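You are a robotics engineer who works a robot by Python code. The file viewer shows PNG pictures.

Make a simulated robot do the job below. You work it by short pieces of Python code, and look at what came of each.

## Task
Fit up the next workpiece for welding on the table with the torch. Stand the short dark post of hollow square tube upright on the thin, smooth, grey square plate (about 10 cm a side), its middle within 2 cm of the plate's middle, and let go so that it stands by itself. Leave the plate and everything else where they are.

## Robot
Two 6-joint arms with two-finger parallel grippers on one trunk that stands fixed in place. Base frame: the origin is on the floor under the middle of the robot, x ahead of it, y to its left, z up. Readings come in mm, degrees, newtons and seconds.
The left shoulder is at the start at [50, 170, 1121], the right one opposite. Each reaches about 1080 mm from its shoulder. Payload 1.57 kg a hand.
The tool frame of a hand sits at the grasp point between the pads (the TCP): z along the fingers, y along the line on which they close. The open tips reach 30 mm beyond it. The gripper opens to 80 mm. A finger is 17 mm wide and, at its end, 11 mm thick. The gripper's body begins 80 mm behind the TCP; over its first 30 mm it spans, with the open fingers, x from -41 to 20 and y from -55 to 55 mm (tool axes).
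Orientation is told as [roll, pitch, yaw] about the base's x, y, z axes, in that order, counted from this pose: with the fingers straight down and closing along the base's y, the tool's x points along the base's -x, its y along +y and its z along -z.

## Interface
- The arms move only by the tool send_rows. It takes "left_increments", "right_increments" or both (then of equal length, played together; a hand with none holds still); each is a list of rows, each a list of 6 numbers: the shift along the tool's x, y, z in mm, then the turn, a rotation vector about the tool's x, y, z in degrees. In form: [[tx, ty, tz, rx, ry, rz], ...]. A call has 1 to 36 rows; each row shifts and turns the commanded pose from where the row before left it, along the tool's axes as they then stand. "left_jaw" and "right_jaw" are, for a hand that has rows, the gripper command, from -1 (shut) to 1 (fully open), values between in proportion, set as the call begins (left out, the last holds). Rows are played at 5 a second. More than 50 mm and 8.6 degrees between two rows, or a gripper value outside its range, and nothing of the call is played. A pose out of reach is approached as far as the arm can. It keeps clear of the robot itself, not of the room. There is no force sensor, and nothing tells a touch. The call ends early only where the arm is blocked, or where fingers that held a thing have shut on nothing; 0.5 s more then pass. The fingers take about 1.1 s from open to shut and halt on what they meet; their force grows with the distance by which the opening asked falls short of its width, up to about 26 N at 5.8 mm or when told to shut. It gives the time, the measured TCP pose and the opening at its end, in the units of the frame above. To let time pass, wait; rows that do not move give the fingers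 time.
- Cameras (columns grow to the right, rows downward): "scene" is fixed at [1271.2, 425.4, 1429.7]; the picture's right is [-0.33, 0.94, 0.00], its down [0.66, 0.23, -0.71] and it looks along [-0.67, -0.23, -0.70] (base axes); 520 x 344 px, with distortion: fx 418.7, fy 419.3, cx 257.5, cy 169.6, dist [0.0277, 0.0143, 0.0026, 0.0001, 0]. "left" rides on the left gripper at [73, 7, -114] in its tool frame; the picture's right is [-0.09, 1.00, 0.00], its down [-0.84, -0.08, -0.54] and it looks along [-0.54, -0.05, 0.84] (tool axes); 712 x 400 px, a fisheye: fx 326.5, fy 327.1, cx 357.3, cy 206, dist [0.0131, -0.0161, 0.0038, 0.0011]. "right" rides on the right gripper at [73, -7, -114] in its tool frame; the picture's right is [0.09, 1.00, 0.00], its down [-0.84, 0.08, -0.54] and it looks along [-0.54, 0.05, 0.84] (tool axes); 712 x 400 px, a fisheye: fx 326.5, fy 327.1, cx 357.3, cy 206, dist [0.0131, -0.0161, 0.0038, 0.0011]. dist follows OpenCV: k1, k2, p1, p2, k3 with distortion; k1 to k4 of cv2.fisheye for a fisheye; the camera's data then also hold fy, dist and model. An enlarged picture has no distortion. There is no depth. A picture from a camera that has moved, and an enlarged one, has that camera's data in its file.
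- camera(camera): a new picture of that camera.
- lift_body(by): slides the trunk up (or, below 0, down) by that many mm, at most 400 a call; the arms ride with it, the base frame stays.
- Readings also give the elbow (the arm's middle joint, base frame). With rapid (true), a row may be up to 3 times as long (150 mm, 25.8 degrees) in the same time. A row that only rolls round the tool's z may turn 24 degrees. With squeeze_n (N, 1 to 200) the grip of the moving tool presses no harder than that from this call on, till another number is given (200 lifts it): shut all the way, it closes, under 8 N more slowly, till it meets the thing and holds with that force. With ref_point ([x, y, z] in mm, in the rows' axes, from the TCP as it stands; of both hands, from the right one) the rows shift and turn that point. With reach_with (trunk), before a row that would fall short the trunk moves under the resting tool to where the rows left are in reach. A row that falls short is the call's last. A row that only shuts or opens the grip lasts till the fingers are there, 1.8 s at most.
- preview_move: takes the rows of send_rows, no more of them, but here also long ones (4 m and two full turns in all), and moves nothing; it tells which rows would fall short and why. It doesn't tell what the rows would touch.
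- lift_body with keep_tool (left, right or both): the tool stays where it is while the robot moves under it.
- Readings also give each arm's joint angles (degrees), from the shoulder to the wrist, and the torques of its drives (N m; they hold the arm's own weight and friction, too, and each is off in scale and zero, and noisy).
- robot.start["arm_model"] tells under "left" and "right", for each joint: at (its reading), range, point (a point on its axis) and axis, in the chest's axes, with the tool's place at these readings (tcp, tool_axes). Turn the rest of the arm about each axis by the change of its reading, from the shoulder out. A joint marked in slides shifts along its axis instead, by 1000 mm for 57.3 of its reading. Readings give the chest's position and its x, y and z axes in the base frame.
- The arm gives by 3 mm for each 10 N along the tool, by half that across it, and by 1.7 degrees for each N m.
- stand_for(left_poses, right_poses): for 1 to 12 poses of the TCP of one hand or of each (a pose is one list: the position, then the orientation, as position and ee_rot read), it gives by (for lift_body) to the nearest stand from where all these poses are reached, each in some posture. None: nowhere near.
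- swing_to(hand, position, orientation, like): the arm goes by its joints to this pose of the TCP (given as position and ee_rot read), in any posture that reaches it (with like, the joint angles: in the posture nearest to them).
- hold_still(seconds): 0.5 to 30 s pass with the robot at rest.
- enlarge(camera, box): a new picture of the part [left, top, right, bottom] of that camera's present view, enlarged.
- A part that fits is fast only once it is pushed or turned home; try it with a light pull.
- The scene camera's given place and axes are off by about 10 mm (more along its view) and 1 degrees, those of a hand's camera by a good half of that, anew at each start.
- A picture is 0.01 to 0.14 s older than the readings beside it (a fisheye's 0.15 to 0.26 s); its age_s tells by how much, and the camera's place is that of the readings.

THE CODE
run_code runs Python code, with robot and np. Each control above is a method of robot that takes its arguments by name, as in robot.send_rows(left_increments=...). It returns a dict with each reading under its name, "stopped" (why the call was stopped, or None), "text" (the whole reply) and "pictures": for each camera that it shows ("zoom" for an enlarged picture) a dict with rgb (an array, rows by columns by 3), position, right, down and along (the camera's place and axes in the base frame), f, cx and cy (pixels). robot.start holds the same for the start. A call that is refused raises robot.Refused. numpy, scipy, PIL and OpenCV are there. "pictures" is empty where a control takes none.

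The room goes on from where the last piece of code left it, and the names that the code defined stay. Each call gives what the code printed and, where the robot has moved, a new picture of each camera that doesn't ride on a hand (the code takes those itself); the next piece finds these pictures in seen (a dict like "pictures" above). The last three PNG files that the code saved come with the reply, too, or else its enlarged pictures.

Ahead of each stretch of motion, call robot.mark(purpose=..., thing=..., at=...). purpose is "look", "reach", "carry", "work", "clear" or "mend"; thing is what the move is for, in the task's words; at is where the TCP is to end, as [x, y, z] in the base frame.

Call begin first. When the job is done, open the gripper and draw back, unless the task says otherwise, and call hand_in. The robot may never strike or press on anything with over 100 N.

Request:
begin()

```text
The code runs in /workdir/runs/start0.
time: 0.0
left_position: [792.7, 169.0, 899.6]
left_ee_rot: [0.1, 0.1, 0.0]
left_opening: 79.9
left_joint angles: [0.0, 0.0, 9.0, 10.6, 0.0, -90.0, 0.0]
left_joint torques: [0.08, -0.05, -0.07, -0.2, -0.02, -0.01, -0.01]
left_elbow: [693.4, 169.2, 1123.4]
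right_position: [793.2, -169.9, 899.4]
right_ee_rot: [-0.1, 0.1, 0.1]
right_opening: 79.9
right_joint angles: [0.0, 0.0, 8.5, 11.1, 0.0, -90.0, 0.0]
right_joint torques: [0.04, -0.03, -0.14, -0.44, 0.01, -0.02, 0.01]
right_elbow: [693.5, -168.2, 1120.9]
trunk travel left (down, up): [-626.0, 344.0]
chest position: [1.3, 0.4, 1119.4]
chest axes: [[1.0, 0.0, -0.0009], [0.0, 1.0, 0.0], [0.0009, 0.0, 1.0]]
at 0 s; pictures: scene
```

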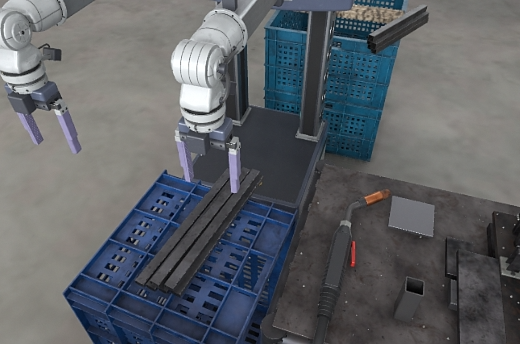

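```python
import json
from PIL import Image
print({k:v for k,v in robot.start.items() if k not in ('pictures','text')})
def save(p,n):
    Image.fromarray(np.asarray(p['rgb']).astype(np.uint8)).save(n)
r=robot.enlarge(camera='scene',box=[340,170,520,344]); z1=r['pictures']['zoom']; save(z1,'z1.png')
print({k:v for k,v in z1.items() if k!='rgb'})
r=robot.camera(camera='left'); l0=r['pictures']['left']; save(l0,'l0.png')
print({k:v for k,v in l0.items() if k!='rgb'})
r=robot.camera(camera='right'); r0=r['pictures']['right']; save(r0,'r0.png')
```

```text
{'stopped': None, 'time': 0.0, 'left_position': [792.7, 169.0, 899.6], 'left_ee_rot': [0.1, 0.1, 0.0], 'left_opening': 79.9, 'left_joint angles': [0.0, 0.0, 9.0, 10.6, 0.0, -90.0, 0.0], 'left_joint torques': [0.08, -0.05, -0.07, -0.2, -0.02, -0.01, -0.01], 'left_elbow': [693.4, 169.2, 1123.4], 'right_position': [793.2, -169.9, 899.4], 'right_ee_rot': [-0.1, 0.1, 0.1], 'right_opening': 79.9, 'right_joint angles': [0.0, 0.0, 8.5, 11.1, 0.0, -90.0, 0.0], 'right_joint torques': [0.04, -0.03, -0.14, -0.44, 0.01, -0.02, 0.01], 'right_elbow': [693.5, -168.2, 1120.9], 'trunk travel left (down, up)': [-626.0, 344.0], 'chest position': [1.3, 0.4, 1119.4], 'chest axes': [[1.0, 0.0, -0.0009], [0.0, 1.0, 0.0], [0.0009, 0.0, 1.0]], 'arm_model': {'left': {'at': [0.0, 0.0, 8.98, 10.65, 0.0, -90.0, 0.0], 'range': [[-107.0, 107.0], [0.0, 0.0], [0.0, 14.0], [0.0, 14.0], [-164.0, 164.0], [-115.0, 115.0], [-172.0, 172.0]], 'point': [[49.1, 170.0, -109.3], [49.0, 170.0, 0.7], [485.7, 170.0, 1.1], [691.5, 170.0, 1.3], [691.5, 170.0, 1.3], [791.5, 170.0, 1.4], [791.6, 170.0, -63.6]], 'axis': [[-0.0009, 0.0, 1.0], [0.0, 0.0, 0.0], [1.0, 0.0, 0.0009], [1.0, 0.0, 0.0009], [-1.0, 0.0, -0.0009], [0.0, -1.0, 0.0], [-0.0009, 0.0, 1.0]], 'slides': [False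, False, True, True, False, False, False], 'tcp': [791.7, 170.0, -218.6], 'tool_axes': [[-1.0, 0.0, -0.0009], [0.0, 1.0, 0.0], [0.0009, 0.0, -1.0]]}, 'right': {'at': [0.0, 0.0, 8.54, 11.09, 0.0, -90.0, 0.0], 'range': [[-107.0, 107.0], [0.0, 0.0], [0.0, 14.0], [0.0, 14.0], [-164.0, 164.0], [-115.0, 115.0], [-172.0, 172.0]], 'point': [[49.1, -170.0, -109.3], [49.0, -170.0, 0.7], [478.0, -170.0, 1.1], [691.5, -170.0, 1.3], [691.5, -170.0, 1.3], [791.5, -170.0, 1.4], [791.6, -170.0, -63.6]], 'axis': [[0.0009, 0.0, -1.0], [0.0, 0.0, 0.0], [1.0, 0.0, 0.0009], [1.0, 0.0, 0.0009], [1.0, 0.0, 0.0009], [0.0, -1.0, 0.0001], [0.0009, -0.0001, -1.0]], 'slides': [False, False, True, True, False, False, False], 'tcp': [791.7, -170.1, -218.6], 'tool_axes': [[-1.0, 0.0001, -0.0009], [0.0001, 1.0, -0.0001], [0.0009, -0.0001, -1.0]]}}}
{'position': array([1271.2,  425.4, 1429.7]), 'right': array([-0.3292,  0.9443,  0.    ]), 'down': array([ 0.6647,  0.2317, -0.7103]), 'along': array([-0.6707, -0.2338, -0.7039]), 'f': 841.6, 'cx': -3.5, 'cy': -0.1, 'age_s': 0.089}
{'position': array([ 721.4,  176.6, 1012.6]), 'right': array([ 9.160e-02,  9.959e-01, -4.000e-04]), 'down': array([ 0.8368, -0.0767,  0.542 ]), 'along': array([ 0.5397, -0.0499, -0.8404]), 'f': 326.5, 'cx': 357.3, 'cy': 206.0, 'fy': 327.1, 'dist': array([ 0.0131, -0.0161,  0.0038,  0.0011]), 'model': 'fisheye', 'age_s': 0.238}
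at 0 s; pictures: z1.png, l0.png, r0.png
```

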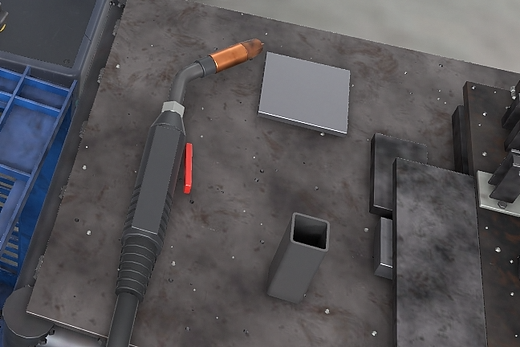

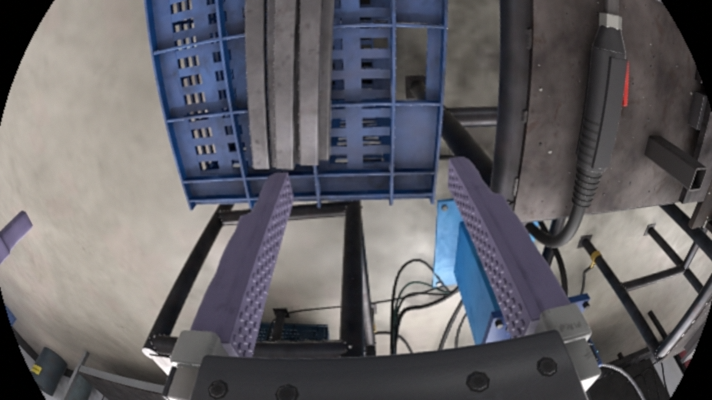

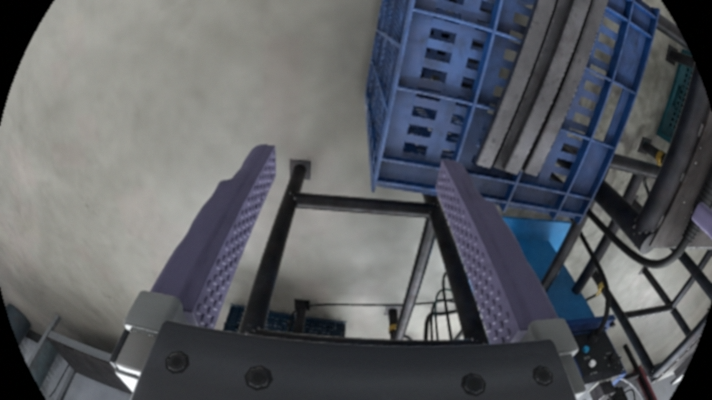

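```python
import cv2
def info(p): print({k:v for k,v in p.items() if k!='rgb'}, p['rgb'].shape)
r=robot.enlarge(camera='scene',box=[365,268,455,328]); zp=r['pictures']['zoom']; save(zp,'zp.png'); info(zp)
r=robot.enlarge(camera='scene',box=[367,186,457,246]); zq=r['pictures']['zoom']; save(zq,'zq.png'); info(zq)
r=robot.enlarge(camera='left',box=[600,110,712,210]); zl=r['pictures']['zoom']; save(zl,'zl.png'); info(zl)
```

```text
{'position': array([1271.2,  425.4, 1429.7]), 'right': array([-0.3292,  0.9443,  0.    ]), 'down': array([ 0.6647,  0.2317, -0.7103]), 'along': array([-0.6707, -0.2338, -0.7039]), 'f': 2434.0, 'cx': -618.5, 'cy': -564.0, 'age_s': 0.089} (347, 520, 3)
{'position': array([1271.2,  425.4, 1429.7]), 'right': array([-0.3292,  0.9443,  0.    ]), 'down': array([ 0.6647,  0.2317, -0.7103]), 'along': array([-0.6707, -0.2338, -0.7039]), 'f': 2424.3, 'cx': -629.1, 'cy': -92.7, 'age_s': 0.089} (347, 520, 3)
{'position': array([ 721.4,  176.6, 1012.6]), 'right': array([ 9.160e-02,  9.959e-01, -4.000e-04]), 'down': array([ 0.8368, -0.0767,  0.542 ]), 'along': array([ 0.5397, -0.0499, -0.8404]), 'f': 328.7, 'cx': 6.9, 'cy': 704.8, 'age_s': 0.238} (712, 712, 3)
at 0 s; pictures: zp.png, zq.png, zl.png
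```

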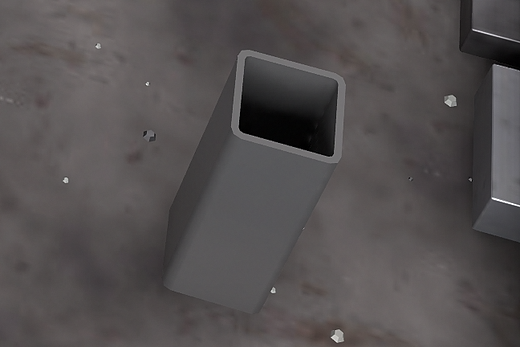

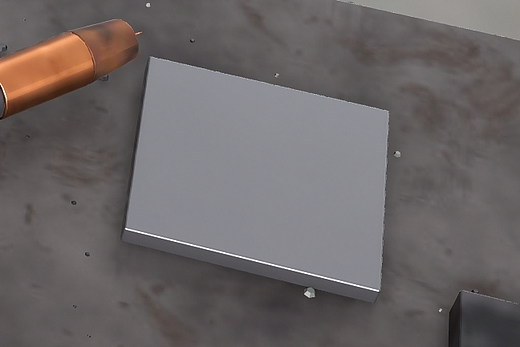

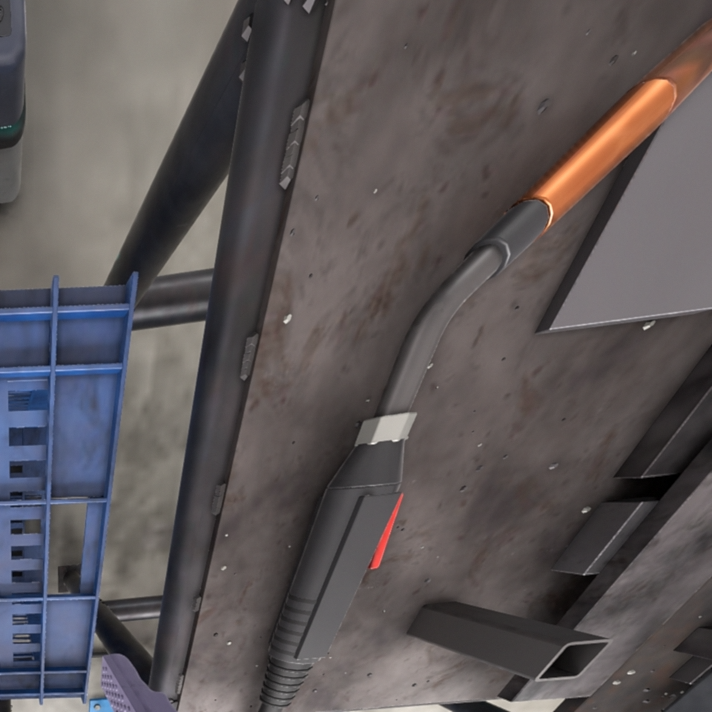

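```python
def ray(p,u,v):
    f=p['f']; fy=p.get('fy',f)
    if p.get('model')=='fisheye':
        K=np.array([[f,0,p['cx']],[0,fy,p['cy']],[0,0,1.]])
        x,y=cv2.fisheye.undistortPoints(np.array([[[u,v]]],float),K,np.array(p['dist'],float))[0,0]
    elif 'dist' in p:
        K=np.array([[f,0,p['cx']],[0,fy,p['cy']],[0,0,1.]])
        x,y=cv2.undistortPoints(np.array([[[u,v]]],float),K,np.array(p['dist'],float))[0,0]
    else:
        x=(u-p['cx'])/f; y=(v-p['cy'])/fy
    d=x*np.array(p['right'])+y*np.array(p['down'])+np.array(p['along'])
    return np.array(p['position'],float), d/np.linalg.norm(d)
def tri(*rays):
    A=np.zeros((3,3)); b=np.zeros(3)
    for o,d in rays:
        M=np.eye(3)-np.outer(d,d); A+=M; b+=M@o
    X=np.linalg.solve(A,b)
    return X,[round(float(np.linalg.norm(np.cross(X-o,d))),1) for o,d in rays]
def onz(p,u,v,z):
    o,d=ray(p,u,v); return o+d*(z-o[2])/d[2]
np.set_printoptions(precision=1,suppress=True)
for n,a,b in [('A',(240,49),(567,643)),('B',(346,77),(612,639)),('C',(340,164),(580,676)),('D',(231,135),(535,681)),('Dbase',(163,287),(407,633))]:
    print(n,tri(ray(zp,*a),ray(zl,*b)))
print('plate',tri(ray(zq,125,229),ray(zl,550,329)))
print('spatter',tri(ray(zq,310,292),ray(zl,649,325)))
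for z in (740,750,760,770):
    P=np.array([onz(zq,u,v,z) for u,v in [(150,57),(389,111),(379,290),(125,229)]])
    print(z,P.mean(0),[round(np.linalg.norm(P[i]-P[(i+1)%4]),1) for i in range(4)],P)
```

```text
A (array([837. , 535.6, 809.6]), [0.9, 0.9])
B (array([836.8, 564.7, 809.1]), [1.6, 1.6])
C (array([864.6, 565.4, 809.2]), [0.7, 0.7])
D (array([865.6, 535.9, 809.7]), [0.5, 0.5])
Dbase (array([864.9, 537.8, 718.7]), [0.1, 0.1])
plate (array([669.4, 505. , 727.9]), [0.3, 0.3])
spatter (array([671.5, 571.3, 721.5]), [0.9, 0.9])
740 [635.1 546.8 740. ] [np.float64(87.2), np.float64(86.3), np.float64(86.9), np.float64(86.5)] [[592.9 502.9 740. ]
 [591.  590.  740. ]
 [677.3 590.6 740. ]
 [679.4 503.8 740. ]]
750 [644.3 545.  750. ] [np.float64(85.9), np.float64(85.1), np.float64(85.6), np.float64(85.3)] [[602.7 501.7 750. ]
 [600.8 587.6 750. ]
 [685.9 588.2 750. ]
 [688.  502.6 750. ]]
760 [653.6 543.3 760. ] [np.float64(84.6), np.float64(83.8), np.float64(84.3), np.float64(84.0)] [[612.5 500.6 760. ]
 [610.7 585.2 760. ]
 [694.5 585.8 760. ]
 [696.5 501.5 760. ]]
770 [662.8 541.5 770. ] [np.float64(83.4), np.float64(82.6), np.float64(83.1), np.float64(82.8)] [[622.4 499.5 770. ]
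 [620.6 582.8 770. ]
 [703.1 583.4 770. ]
 [705.1 500.3 770. ]]
at 0 s; pictures: none, as the robot has not moved
```

```python
from scipy.spatial.transform import Rotation as Rot, Slerp
R0=np.diag([-1.,1.,-1.])
def Rof(rpy): return Rot.from_euler('xyz',rpy,degrees=True).as_matrix()@R0
def rows_for(poses,p0,Rm0):
    rows=[];p=np.array(p0,float);R=Rm0
    for q,Rq in poses:
        q=np.array(q,float)
        rows.append([float(v) for v in np.r_[R.T@(q-p),Rot.from_matrix(R.T@Rq).as_rotvec(degrees=True)]])
        p,R=q,Rq
    return rows
p0=np.array(robot.start['left_position']);Rs=Rof(robot.start['left_ee_rot'])
I=Rof([0,0,0])
rows=rows_for([([851,550,880],I),([851,550,850],I),([851,550,820],I),([851,550,787],I),([851,550,830],I),([624,549,830],I),([624,549,795],I)],p0,Rs)
print(robot.preview_move(left_increments=rows)['text'])
print(robot.stand_for(left_poses=[[851,550,787,0,0,0],[624,549,795,0,0,0],[624,549,820,0,0,0]])['text'])
print(robot.stand_for(left_poses=[[851,550,787,0,0,0]])['text'])
sc=robot.start['pictures']['scene']; info(sc)
print('crate corner',tri(ray(sc,64,293),ray(l0,191,207),ray(r0,373,190)))
print('bars end',tri(ray(sc,137,279),ray(l0,253,168),ray(r0,477,165)))
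r=robot.enlarge(camera='scene',box=[420,200,520,344]); z2=r['pictures']['zoom']; save(z2,'z2.png'); info(z2)
```

```text
left hand would fall short: row 1, 2, 3, 4, 5, 6, 7 (row 1: the arm can't take that pose from this posture; short by 337.0 mm and 0.0 degrees; no clear posture reaches the last pose from here; with reach_with the robot looks for a place from which the rows are in reach)
by: None
by: None
{'position': array([1271.2,  425.4, 1429.7]), 'right': array([-0.3,  0.9,  0. ]), 'down': array([ 0.7,  0.2, -0.7]), 'along': array([-0.7, -0.2, -0.7]), 'f': 418.7, 'cx': 257.5, 'cy': 169.6, 'fy': 419.3, 'dist': array([0., 0., 0., 0., 0.]), 'model': 'radial', 'age_s': 0.089} (344, 520, 3)
crate corner (array([ 968. , -129.5,  586.4]), [0.4, 2.8, 2.6])
bars end (array([898.8,  13.3, 609.9]), [2.3, 3.9, 2.8])
{'position': array([1271.2,  425.4, 1429.7]), 'right': array([-0.3,  0.9,  0. ]), 'down': array([ 0.7,  0.2, -0.7]), 'along': array([-0.7, -0.2, -0.7]), 'f': 1021.5, 'cx': -115.4, 'cy': -72.2, 'age_s': 0.089} (347, 520, 3)
at 0 s; pictures: scene, z2.png
```

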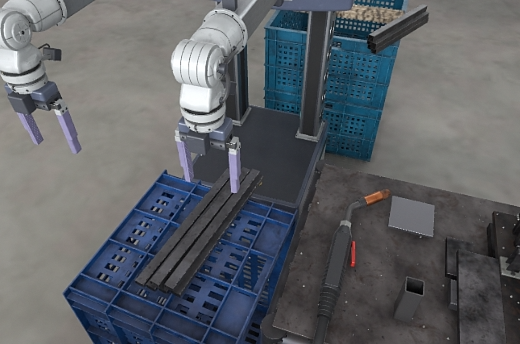

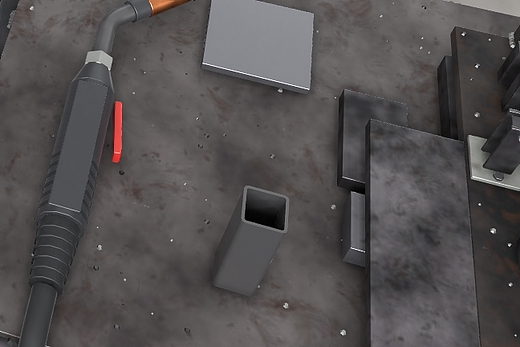

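```python
def pv(poses,p=None,R=None):
    rows=rows_for(poses,p0 if p is None else p,Rs if R is None else R)
    try: return robot.preview_move(left_increments=rows)['text']
    except robot.Refused as e: return 'REF '+str(e)
for q in ([793,250,899.6],[820,450,899.6],[840,545,899.6],[851,550,899.6],[793,169,890],[793,169,880],[793,169,860],[793,169,800],[624,549,899.6]):
    print(q,pv([(q,I)]))
for q in ([840,545,787,0,0,0],[830,540,787,0,0,0],[800,520,787,0,0,0],[624,549,795,0,0,0],[851,550,787,0,-5,0],[851,550,787,0,-10,0],[851,550,787,0,-20,0],[851,550,787,0,-30,0],[851,550,899.6,0,0,0],[624,549,899.6,0,0,0],[624,549,799.6,0,0,0]):
    print(q,robot.stand_for(left_poses=[q])['text'])
```

```text
[793, 250, 899.6] every row is in reach
[820, 450, 899.6] every row is in reach
[840, 545, 899.6] every row is in reach
[851, 550, 899.6] left hand would fall short: row 1 (row 1: joint 2, 3 at its end (1 is at the shoulder); short by 24.0 mm and 0.0 degrees; no clear posture reaches the last pose from here; with reach_with the robot looks for a place from which the rows are in reach)
[793, 169, 890] left hand would fall short: row 1 (row 1: the arm can't take that pose from this posture; short by 9.0 mm and 0.0 degrees; no clear posture reaches the last pose from here; with reach_with the robot looks for a place from which the rows are in reach)
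[793, 169, 880] left hand would fall short: row 1 (row 1: the arm can't take that pose from this posture; short by 19.0 mm and 0.0 degrees; no clear posture reaches the last pose from here; with reach_with the robot looks for a place from which the rows are in reach)
[793, 169, 860] left hand would fall short: row 1 (row 1: the arm can't take that pose from this posture; short by 39.0 mm and 0.0 degrees; no clear posture reaches the last pose from here; with reach_with the robot looks for a place from which the rows are in reach)
[793, 169, 800] left hand would fall short: row 1 (row 1: the arm can't take that pose from this posture; short by 99.0 mm and 0.0 degrees; the last pose is in reach with the trunk moved by -100.0 mm; with reach_with the robot looks for a place from which the rows are in reach)
[624, 549, 899.6] every row is in reach
[840, 545, 787, 0, 0, 0] by: None
[830, 540, 787, 0, 0, 0] by: None
[800, 520, 787, 0, 0, 0] by: None
[624, 549, 795, 0, 0, 0] by: None
[851, 550, 787, 0, -5, 0] by: None
[851, 550, 787, 0, -10, 0] by: None
[851, 550, 787, 0, -20, 0] by: None
[851, 550, 787, 0, -30, 0] by: None
[851, 550, 899.6, 0, 0, 0] by: None
[624, 549, 899.6, 0, 0, 0] by: 0.0
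[624, 549, 799.6, 0, 0, 0] by: -100.0
at 0 s; pictures: scene
```

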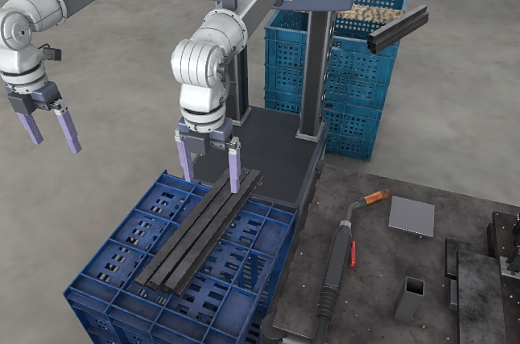

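```python
r=robot.enlarge(camera='scene',box=[300,0,460,106]); z3=r['pictures']['zoom']; save(z3,'z3.png')
r=robot.enlarge(camera='scene',box=[130,0,400,180]); z4=r['pictures']['zoom']; save(z4,'z4.png')
for th in (4,6,8):
    Rt=Rof([0,-th,0]); print(Rt[:,2]*100)
    z=899.6+220*(1-np.cos(np.radians(th)))
    print(th,pv([([851,550,z],Rt),([858,555,z],Rt),([624,549,z],Rt)]))
```

```text
[  7.    0.  -99.8]
4 left hand would fall short: row 2 (row 2: joint 2, 3 at its end (1 is at the shoulder); short by 10.0 mm and 0.0 degrees; another posture of the arm reaches the last pose; with reach_with the robot looks for a place from which the rows are in reach)
[ 10.5   0.  -99.5]
6 every row is in reach
[ 13.9   0.  -99. ]
8 every row is in reach
at 0 s; pictures: scene, z3.png, z4.png
```

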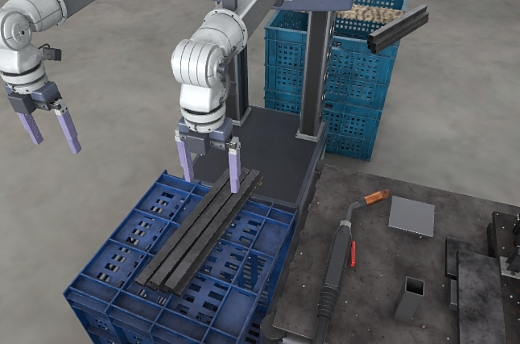

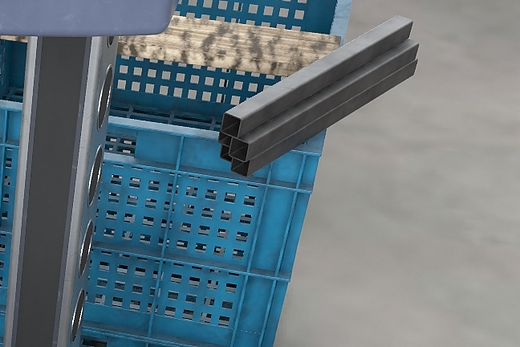

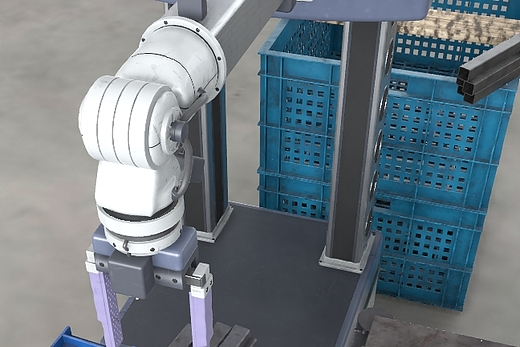

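```python
TH=7.0
def ease(n):
    # trapezoid-like smooth profile
    t=(np.arange(n)+0.5)/n
    v=np.minimum(1,np.minimum(t,1-t)/0.28); v=np.sin(v*np.pi/2)
    return np.cumsum(v)/v.sum()
cmd_p=p0.copy(); cmd_R=I.copy()
tgt=np.array([851,550.5])
poses=[]
for s in ease(11):
    th=TH*s
    poses.append((np.r_[p0[:2]+(tgt-p0[:2])*s, p0[2]+220*(1-np.cos(np.radians(th)))],Rof([0,-th,0])))
rows=rows_for(poses,cmd_p,cmd_R)
print(max(np.linalg.norm(r_[:3]) for r_ in rows))
t=robot.preview_move(left_increments=rows)['text']; print(t)
if t.startswith('every'):
    robot.mark(purpose='reach',thing='short dark post of hollow square tube',at=[851,550.5,788])
    r=robot.send_rows(left_increments=rows,left_jaw=0.55); print(r['text'])
    cmd_p,cmd_R=poses[-1]
    r=robot.camera(camera='left'); l1=r['pictures']['left']; save(l1,'l1.png'); info(l1)
```

```text
43.84294600920271
every row is in reach
time: 2.8
left_position: [853.4, 551.6, 900.6]
left_ee_rot: [-0.3, -6.9, -0.1]
left_opening: 62.1
left_joint angles: [26.3, 0.0, 13.0, 13.6, 3.3, -83.9, -26.6]
left_joint torques: [-0.4, -0.03, -0.22, -0.23, -0.04, 0.18, 0.03]
left_elbow: [735.2, 508.8, 1119.6]
right_position: [793.1, -169.8, 899.4]
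right_ee_rot: [-0.1, 0.1, 0.1]
right_opening: 79.9
right_joint angles: [0.0, 0.0, 8.5, 11.1, 0.0, -90.1, 0.0]
right_joint torques: [0.03, 0.0, 0.03, -0.15, 0.0, -0.02, 0.01]
right_elbow: [693.5, -168.2, 1120.9]
left joints allow a turn about the tool's z of: [140.0, -190.0]
trunk travel left (down, up): [-626.0, 344.0]
chest position: [1.7, 0.2, 1120.2]
chest axes: [[1.0, 0.0001, -0.001], [-0.0001, 1.0, -0.0005], [0.001, 0.0005, 1.0]]
{'position': array([ 766.2,  558.6, 1003.3]), 'right': array([0.1, 1. , 0. ]), 'down': array([ 0.8, -0.1,  0.6]), 'along': array([ 0.6, -0.1, -0.8]), 'f': 326.5, 'cx': 357.3, 'cy': 206.0, 'fy': 327.1, 'dist': array([ 0., -0.,  0.,  0.]), 'model': 'fisheye', 'age_s': 0.231} (400, 712, 3)
at 3 s; pictures: scene, l1.png
```

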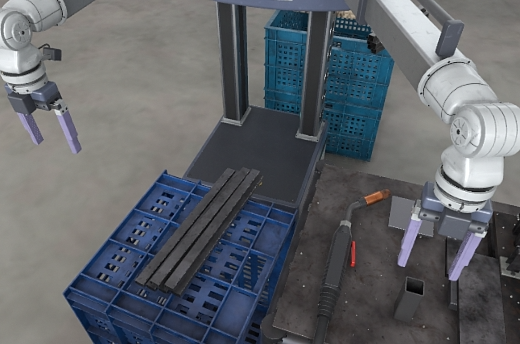

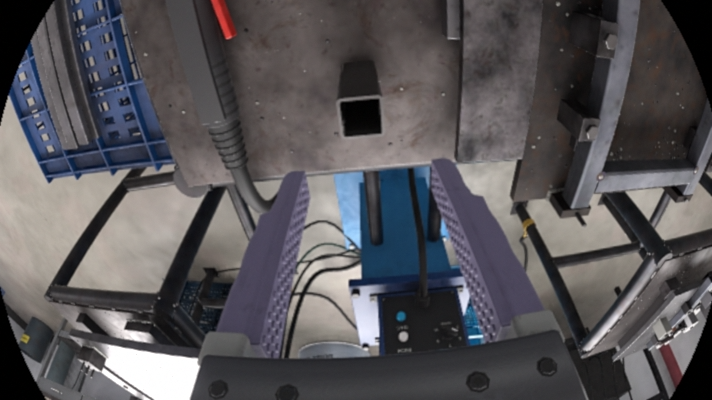

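```python
np.set_printoptions(precision=3,suppress=True)
r=robot.enlarge(camera='left',box=[300,40,420,160]); zl1=r['pictures']['zoom']; save(zl1,'zl1.png'); info(zl1)
r=robot.enlarge(camera='scene',box=[380,200,500,330]); z5=r['pictures']['zoom']; save(z5,'z5.png'); info(z5)
```

```text
{'position': array([ 766.2,  558.6, 1003.3]), 'right': array([0.093, 0.996, 0.007]), 'down': array([ 0.766, -0.076,  0.638]), 'along': array([ 0.636, -0.054, -0.77 ]), 'f': 1693.6, 'cx': 340.0, 'cy': 951.7, 'age_s': 0.231} (712, 712, 3)
{'position': array([1271.2,  425.4, 1429.7]), 'right': array([-0.329,  0.944,  0.   ]), 'down': array([ 0.665,  0.232, -0.71 ]), 'along': array([-0.671, -0.234, -0.704]), 'f': 1126.7, 'cx': -180.8, 'cy': -79.9, 'age_s': 0.082} (347, 520, 3)
at 3 s; pictures: zl1.png, z5.png
```

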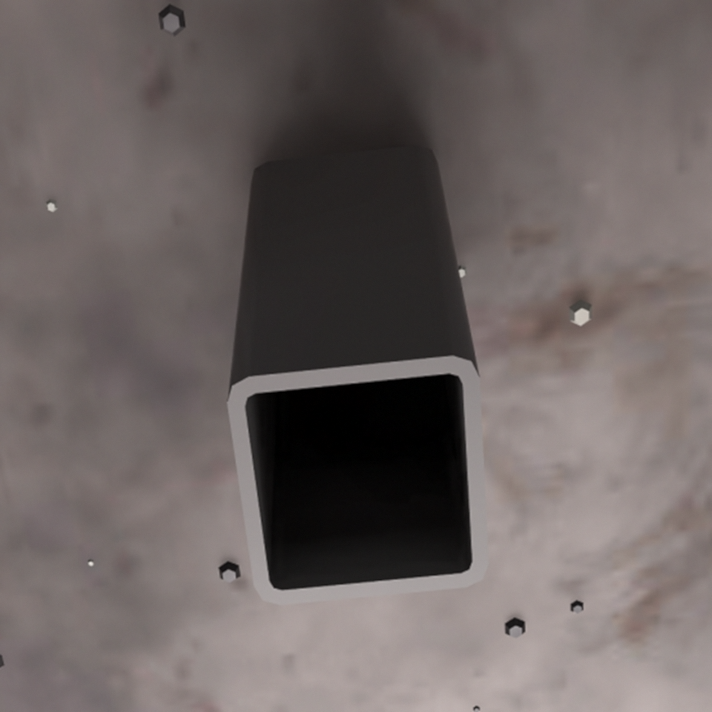

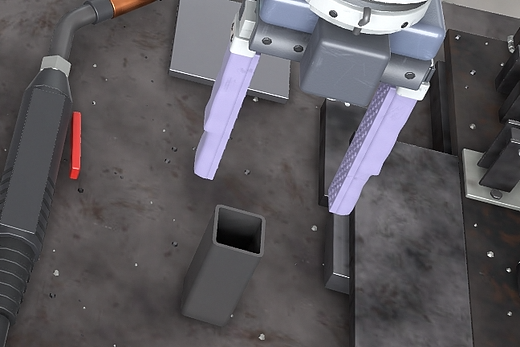

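```python
np.set_printoptions(precision=1,suppress=True)
C=[]
for n,a,b,c in [('A',(240,49),(567,643),(227,380)),('B',(346,77),(612,639),(477,354)),('C',(340,164),(580,676),(487,585)),('D',(231,135),(535,681),(256,605))]:
    X,e=tri(ray(zp,*a),ray(zl,*b),ray(zl1,*c)); X2,e2=tri(ray(zl,*b),ray(zl1,*c)); X3,e3=tri(ray(zp,*a),ray(zl1,*c))
    C.append([X,X2,X3,onz(zl1,*c,809)]); print(n,X,e,X2,e2,X3,e3,onz(zl1,*c,809))
print(np.mean(C,0))
print('base',tri(ray(zl,425,603),ray(zl1,253,165)))
print('spatter',tri(ray(zp,450,101),ray(zl,585,511)), tri(ray(zp,338,336),ray(zl1,581,314)),tri(ray(zp,149,135),ray(zl1,172,20)),tri(ray(zp,66,180),ray(zl1,51,206)))
def proj(p,X):
    d=np.array(X)-p['position']; c=np.array([d@p['right'],d@p['down'],d@p['along']])
    K=np.array([[p['f'],0,p['cx']],[0,p.get('fy',p['f']),p['cy']],[0,0,1.]])
    if p.get('model')=='fisheye':
        return cv2.fisheye.projectPoints(c.reshape(1,1,3),np.zeros(3),np.zeros(3),K,np.array(p['dist'],float))[0].ravel()
    return cv2.projectPoints(c.reshape(1,1,3),np.zeros(3),np.zeros(3),K,np.array(p.get('dist',np.zeros(5)),float))[0].ravel()
pm=np.array([853.4,551.6,900.6]);Rm=Rof([-0.3,-6.9,-0.1])
for s in (-1,1):
    X=pm+Rm@np.array([0,s*31,30]); print(proj(l1,X),proj(z5,X))
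print(tri(ray(l1,305,173),ray(z5,213,178)),tri(ray(l1,432,161),ray(z5,331,211)), pm+Rm@np.array([0,-31,30]),pm+Rm@np.array([0,31,30]))
print('big plate edge',[onz(l1,460,100,z) for z in (740,750,760)],[onz(z2,370,300,z) for z in (740,750,760)])
```

```text
A [837.9 537.7 809.2] [2.4, 1.3, 2.7] [839.7 539.8 806.6] [0.6, 0.6] [837.9 538.  811.4] [2.3, 2.3] [839.4 540.  809. ]
B [837.7 566.7 808.9] [2.6, 2.1, 2.7] [840.  569.3 805.4] [0.5, 0.5] [837.5 566.9 812.3] [2.0, 2.0] [839.2 569.1 809. ]
C [865.9 566.9 809.7] [2.0, 1.8, 2.9] [868.  569.3 807.1] [1.5, 1.5] [866.3 567.  812.7] [1.9, 1.9] [868.7 569.1 809. ]
D [866.6 537.7 809.6] [2.1, 1.2, 2.6] [868.4 539.7 807.5] [0.9, 0.9] [866.7 537.9 811.6] [2.1, 2.1] [868.6 539.7 809. ]
[[852.1 552.3 809.4]
 [854.  554.5 806.7]
 [852.1 552.5 812. ]
 [854.  554.5 809. ]]
base (array([838.9, 540.1, 717.2]), [1.2, 1.2])
spatter (array([772.7, 617.1, 721.2]), [1.4, 1.4]) (array([866.2, 589.7, 723.3]), [1.3, 1.3]) (array([817.1, 529. , 722.4]), [2.0, 2.0]) (array([841.4, 506. , 721.8]), [1.8, 1.8])
[296.5 181.9] [211.8 169.3]
[420.6 171.7] [324.6 201. ]
(array([857.1, 523.4, 863.2]), [0.4, 0.4]) (array([856.4, 589.1, 862.4]), [0.7, 0.7]) [856.9 520.4 871. ] [857.1 582.4 870.7]
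big plate edge [array([873.2, 640.7, 740. ]), array([869.1, 637.5, 750. ]), array([865. , 634.4, 760. ])] [array([852.1, 639.9, 740. ]), array([858.2, 636.7, 750. ]), array([864.3, 633.6, 760. ])]
at 3 s; pictures: none, as the robot has not moved
```

```python
np.set_printoptions(precision=3,suppress=True)
r=robot.enlarge(camera='left',box=[260,80,480,300]); zl2=r['pictures']['zoom']; save(zl2,'zl2.png'); info(zl2)
r=robot.enlarge(camera='scene',box=[385,240,475,300]); z6=r['pictures']['zoom']; info(z6)
Image.fromarray(z6['rgb']).resize((1040,694),Image.BICUBIC).save('z6.png')
r=robot.enlarge(camera='left',box=[180,0,540,200]); zl3=r['pictures']['zoom']; save(zl3,'zl3.png'); info(zl3)
```

```text
{'position': array([ 766.2,  558.6, 1003.3]), 'right': array([0.093, 0.996, 0.007]), 'down': array([ 0.766, -0.076,  0.638]), 'along': array([ 0.636, -0.054, -0.77 ]), 'f': 964.1, 'cx': 311.3, 'cy': 411.6, 'age_s': 0.231} (712, 712, 3)
{'position': array([1271.2,  425.4, 1429.7]), 'right': array([-0.329,  0.944,  0.   ]), 'down': array([ 0.665,  0.232, -0.71 ]), 'along': array([-0.671, -0.234, -0.704]), 'f': 2427.5, 'cx': -731.1, 'cy': -401.7, 'age_s': 0.082} (347, 520, 3)
{'position': array([ 766.2,  558.6, 1003.3]), 'right': array([0.093, 0.996, 0.007]), 'down': array([ 0.766, -0.076,  0.638]), 'along': array([ 0.636, -0.054, -0.77 ]), 'f': 489.7, 'cx': 348.9, 'cy': 564.6, 'age_s': 0.231} (712, 712, 3)
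at 3 s; pictures: zl2.png, z6.png, zl3.png
```

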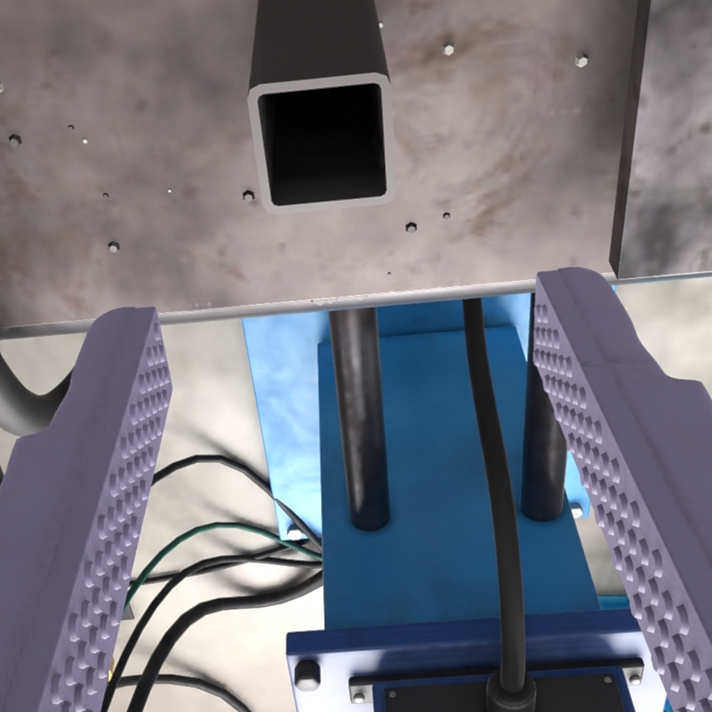

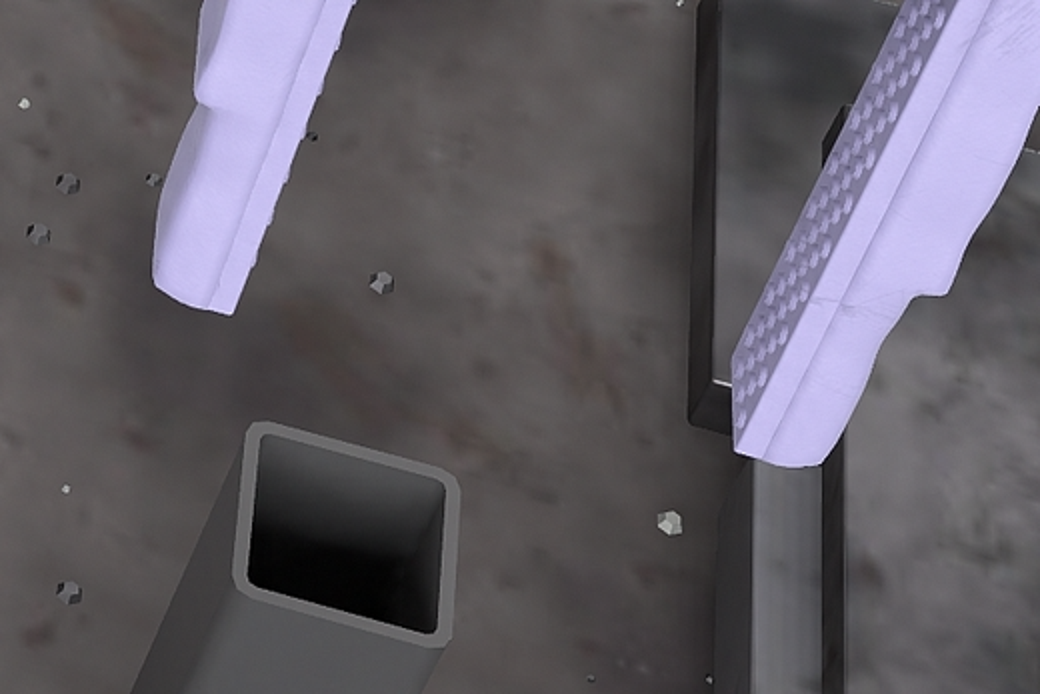

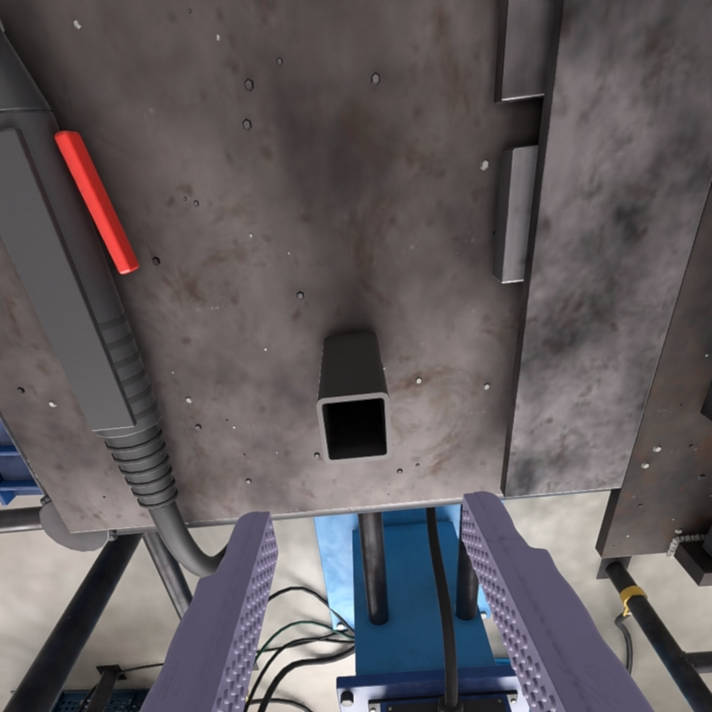

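```python
from scipy.optimize import least_squares
np.set_printoptions(precision=1,suppress=True)
def projc(p,X,off):
    # off: translation (cam axes, mm), rotation (cam axes, deg)
    Rc=np.array([p['right'],p['down'],p['along']]).T
    u_,s_,vt=np.linalg.svd(Rc); Rc=u_@vt
    o=p['position']+Rc@off[:3]; Rc=Rc@Rot.from_rotvec(off[3:],degrees=True).as_matrix()
    c=Rc.T@(X-o)
    return np.array([p['f']*c[0]/c[2]+p['cx'],p['f']*c[1]/c[2]+p['cy']])
S,L=0,1
land={ 'A':[(zp,S,240,49),(zl,L,567,643),(zl1,L,227,380)],'B':[(zp,S,347,76),(zl,L,612,639),(zl1,L,477,354)],
 'C':[(zp,S,340,165),(zl,L,580,676),(zl1,L,487,585)],'D':[(zp,S,230,135),(zl,L,535,681),(zl1,L,256,605)],
 's1':[(zp,S,450,101),(zl,L,585,511),(zl3,L,484,165)],'s2':[(zp,S,338,336),(zl1,L,581,314)],'s3':[(zp,S,149,135),(zl1,L,172,20)],'s4':[(zp,S,66,180),(zl1,L,51,206)],
 'pc':[(zq,S,125,229),(zl,L,550,329)],'s5':[(zq,S,310,292),(zl,L,649,325)],'s6':[(z6,S,190.5,141),(zl,L,553,466),(zl3,L,376,78)],
 'Ab':[(zl,L,425,603),(zl1,L,253,165)],'Db':[(zp,S,163,287),(zl,L,407,633)]}
names=list(land)
X0=np.array([tri(*[ray(p,u,v) for p,c,u,v in land[n]])[0] for n in names])
fing=[(zl2,L,1,-1,156,308),(zl2,L,1,1,537,273),(zl2,L,-1,-1,172,386),(zl2,L,-1,1,534,352),(z6,S,-1,-1,116.3,157.3),(z6,S,-1,1,367.3,225.3),(z6,S,1,1,365.8,178.3)]
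def res(x):
    off=[x[:6],x[6:12]]; w,dz,dy=x[12:15]; X=x[15:].reshape(-1,3); out=[]
    for i,n in enumerate(names):
        for p,c,u,v in land[n]: out+=list((projc(p,X[i],off[c])-[u,v])/(1.0+p['f']/1500))
    for p,c,sx,sy,u,v in fing:
        out+=list((projc(p,pm+Rm@np.array([sx*w,sy*(31.05+dy),30+dz]),off[c])-[u,v])/2.5)
    out+=list(x[:3]/[8,8,14])+list(x[3:6]/0.8)+list(x[6:9]/4.5)+list(x[9:12]/0.5)+[(w-8)/1.5,dz/1.5,dy/1]
    return np.array(out)
sol=least_squares(res,np.r_[np.zeros(12),8,0,0,X0.ravel()])
x=sol.x; print(x[:6],x[6:12],x[12:15],sol.cost); XL=dict(zip(names,x[15:].reshape(-1,3)))
for n in names: print(n,XL[n])
post=np.mean([XL[k] for k in 'ABCD'],0); print('post',post)
print(sol.fun)
offS,offL=x[:6].copy(),x[6:12].copy()
def corr(p,off):
    Rc=np.array([p['right'],p['down'],p['along']]).T
    u_,s_,vt=np.linalg.svd(Rc); Rc=u_@vt
    q=dict(p); q['position']=p['position']+Rc@off[:3]; Rc=Rc@Rot.from_rotvec(off[3:],degrees=True).as_matrix()
    q['right'],q['down'],q['along']=Rc.T; return q
P=np.array([onz(corr(zq,offS),u,v,XL['pc'][2]) for u,v in [(150,57),(389,111),(379,290),(125,229)]]); print(P,P.mean(0))
```

```text
[-0.8  2.6  8.   0.2  0.3  0.5] [-6.8 -1.6 -2.3 -0.2  0.3  0.3] [7.6 0.1 0.3] 7.012582249888359
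A [836.9 534.8 810.3]
B [836.9 563.9 809.7]
C [865.6 563.8 811.4]
D [865.7 534.6 811.1]
s1 [772.4 616.3 721.7]
s2 [865.2 586.6 722.3]
s3 [815.8 526.2 722.2]
s4 [839.9 503.1 722.3]
pc [667.1 506.1 725.9]
s5 [669.9 572.2 720.4]
s6 [740.  569.6 720.9]
Ab [837.1 535.6 721.5]
Db [864.9 536.1 720.4]
post [851.3 549.3 810.6]
[-0.1  0.1  0.1 -0.6  0.   0.2 -0.8  1.2  0.8 -0.8 -0.1  0.1  0.4 -0.4
 -0.3  1.   0.  -0.3  0.4 -0.3 -0.3 -0.2 -0.   0.1 -0.2  0.   0.  -0.4
  0.1  0.2  0.1  0.  -0.1 -0.   0.1  0.1 -0.  -0.  -0.1 -0.1  0.   0.
  0.1 -0.2 -0.1  0.   0.2 -0.3 -0.1  0.1 -0.2  0.1  0.  -0.   0.1  0.
 -0.   0.9  0.  -0.3  0.3 -0.2 -0.3  0.2  0.1 -0.5 -0.   0.1 -0.  -0.4
 -0.1  0.9 -0.1 -0.5 -0.1 -0.2  0.   0.6 -0.1  0.3  0.6  0.3  0.4  0.6
 -1.5 -0.3 -0.5 -0.4  0.6  0.6 -0.3  0.   0.3]
[[579.5 506.  725.9]
 [578.7 594.1 725.9]
 [666.4 593.9 725.9]
 [667.4 506.  725.9]] [623.  550.  725.9]
at 3 s; pictures: none, as the robot has not moved
```

```python
robot.mark(purpose='reach',thing='short dark post of hollow square tube',at=[851.3,549.3,787])
r=robot.lift_body(by=-114); print(r['text']); rr=r
r=robot.enlarge(camera='left',box=[230,100,500,370]); zl4=r['pictures']['zoom']; save(zl4,'zl4.png')
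r=robot.enlarge(camera='scene',box=[350,240,490,335]); z7=r['pictures']['zoom']; save(z7,'z7.png')
```

```text
time: 4.6
left_position: [851.6, 551.3, 787.2]
left_ee_rot: [-0.2, -6.9, -0.2]
left_opening: 62.1
left_joint angles: [26.3, 0.0, 13.0, 13.6, 3.2, -83.8, -26.6]
left_joint torques: [0.28, -0.02, 0.17, 0.03, 0.02, 0.06, -0.01]
left_elbow: [737.5, 508.2, 1007.3]
right_position: [791.8, -169.3, 786.0]
right_ee_rot: [-0.1, 0.1, 0.1]
right_opening: 79.9
right_joint angles: [0.0, 0.0, 8.5, 11.1, 0.0, -90.1, 0.0]
right_joint torques: [0.0, -0.03, 0.18, 0.03, -0.01, -0.02, 0.01]
right_elbow: [691.4, -171.0, 1006.8]
trunk travel left (down, up): [-512.0, 458.0]
chest position: [0.4, -0.2, 1008.1]
chest axes: [[1.0, 0.0, -0.0008], [0.0, 1.0, -0.0005], [0.0008, 0.0005, 1.0]]
at 5 s; pictures: scene, zl4.png, z7.png
```

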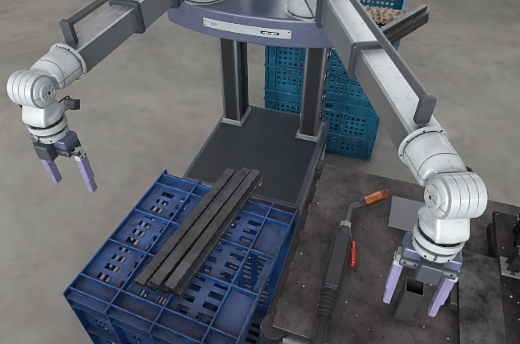

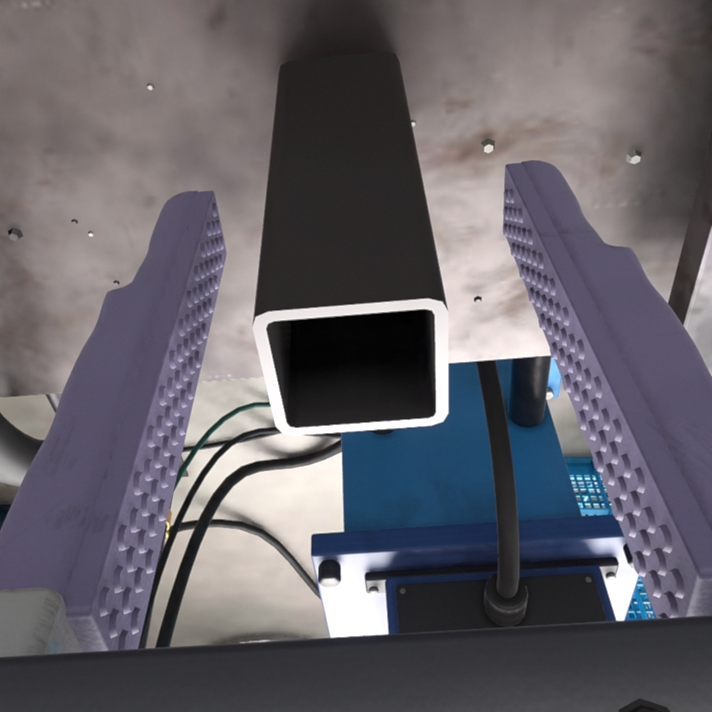

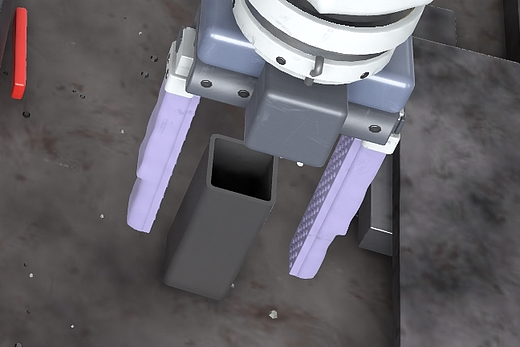

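```python
zc=corr(zl4,offL)
T=np.array([tri(ray(zc,*a),ray(corr(zp,offS),*b))[0] for a,b in zip([(250,314),(449,296),(448,424),(278,437)],[(240,49),(347,76),(340,165),(230,135)])]); print(T,T.mean(0))
dy=float(np.clip(T.mean(0)[1]-551.3,-3,3)); print(dy)
robot.mark(purpose='reach',thing='short dark post of hollow square tube',at=[851.6,551.3+dy,787])
r=robot.send_rows(left_increments=[[0,dy,0,0,0,0],[0]*6,[0]*6,[0]*6],left_jaw=-1); print(r['text']); rg=r
r=robot.enlarge(camera='left',box=[230,100,500,370]); zl5=r['pictures']['zoom']; save(zl5,'zl5.png')
r=robot.enlarge(camera='scene',box=[350,240,490,335]); z8=r['pictures']['zoom']; save(z8,'z8.png')
```

```text
[[837.5 535.1 811.1]
 [836.8 564.4 811.4]
 [866.  564.2 811.6]
 [866.4 534.9 811.5]] [851.7 549.7 811.4]
-1.6451670772344187
time: 5.7
left_position: [851.8, 551.3, 788.2]
left_ee_rot: [-0.1, -6.8, -0.1]
left_opening: 29.8
left_joint angles: [26.2, 0.0, 13.0, 13.6, 3.1, -83.9, -26.5]
left_joint torques: [0.2, -0.01, -0.33, -0.25, -0.07, 0.12, -0.01]
left_elbow: [736.3, 506.3, 1007.9]
right_position: [791.9, -169.4, 785.9]
right_ee_rot: [-0.1, 0.1, 0.1]
right_opening: 79.9
right_joint angles: [0.0, 0.0, 8.5, 11.1, 0.0, -90.1, 0.0]
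right_joint torques: [0.06, -0.03, -0.1, 0.17, 0.0, -0.02, 0.01]
right_elbow: [691.4, -171.0, 1006.8]
left joints allow a turn about the tool's z of: [140.0, -190.0]
trunk travel left (down, up): [-512.0, 458.0]
chest position: [0.4, -0.3, 1008.2]
chest axes: [[1.0, 0.0, -0.0009], [0.0, 1.0, -0.0004], [0.0009, 0.0004, 1.0]]
at 6 s; pictures: scene, zl5.png, z8.png
```

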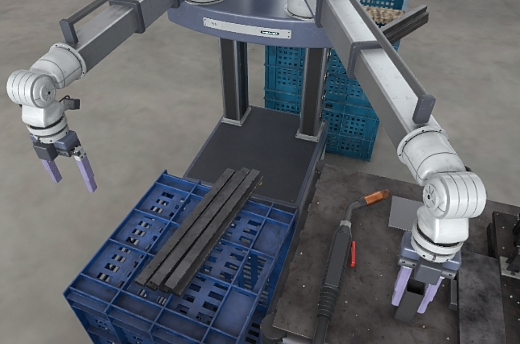

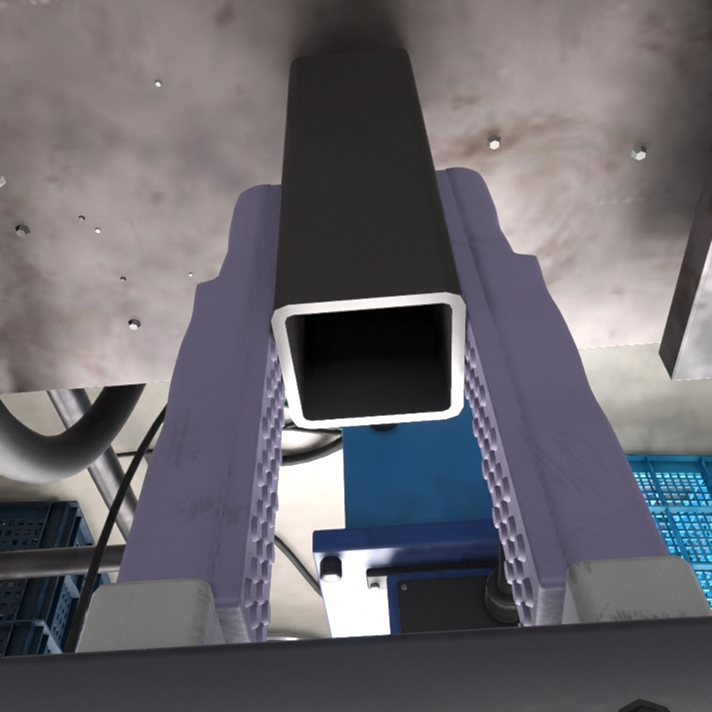

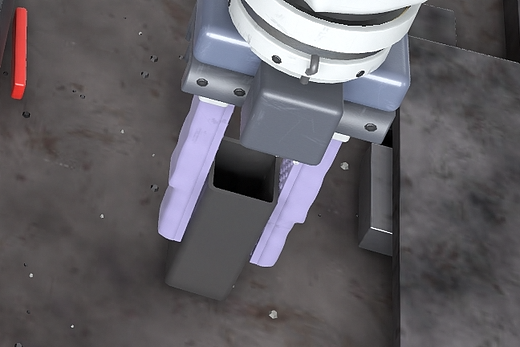

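```python
cmd_p=np.array([851.5,550.5+dy+0.8,0.]); 
tgt=np.array([623.3,550.0,0.])
poses=[(cmd_p+(tgt-cmd_p)*s,cmd_R) for s in ease(9)]
rows=rows_for(poses,cmd_p,cmd_R)
t=robot.preview_move(left_increments=rows)['text']; print(t)
if t.startswith('every'):
    robot.mark(purpose='carry',thing='short dark post of hollow square tube',at=[623.3,550,795])
    r=robot.lift_body(by=35); print(r['left_position'],r['left_opening'],r['stopped'])
    if r['left_opening']>25 and not r['stopped']:
        r=robot.send_rows(left_increments=rows); print(r['text']); rc=r
r=robot.enlarge(camera='left',box=[220,50,520,350]); zl6=r['pictures']['zoom']; save(zl6,'zl6.png'); print(r['text'])
r=robot.enlarge(camera='scene',box=[360,170,480,250]); z9=r['pictures']['zoom']; Image.fromarray(z9['rgb']).resize((1040,694),Image.BICUBIC).save('z9.png')
```

```text
every row is in reach
[852.2, 549.2, 820.9] 29.8 None
time: 9.0
left_position: [623.7, 551.7, 822.1]
left_ee_rot: [-0.1, -7.0, 0.0]
left_opening: 29.8
left_joint angles: [34.9, 0.0, 7.4, 7.9, 4.1, -84.3, -35.3]
left_joint torques: [-0.45, -0.08, 0.19, 0.1, 0.0, 0.03, 0.03]
left_elbow: [514.9, 493.1, 1043.6]
right_position: [792.4, -170.6, 820.6]
right_ee_rot: [-0.1, 0.1, 0.1]
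right_opening: 79.9
right_joint angles: [0.0, 0.0, 8.5, 11.1, 0.0, -90.1, 0.0]
right_joint torques: [0.05, 0.01, 0.08, -0.1, -0.02, -0.01, 0.01]
right_elbow: [691.3, -170.6, 1041.7]
left joints allow a turn about the tool's z of: [130.0, -200.0]
trunk travel left (down, up): [-547.0, 423.0]
chest position: [0.3, 1.2, 1041.1]
chest axes: [[1.0, -0.0001, -0.0007], [0.0001, 1.0, -0.0006], [0.0007, 0.0006, 1.0]]
2.01 times; it has an f, cx and cy of its own
at 9 s; pictures: scene, zl6.png, z9.png
```

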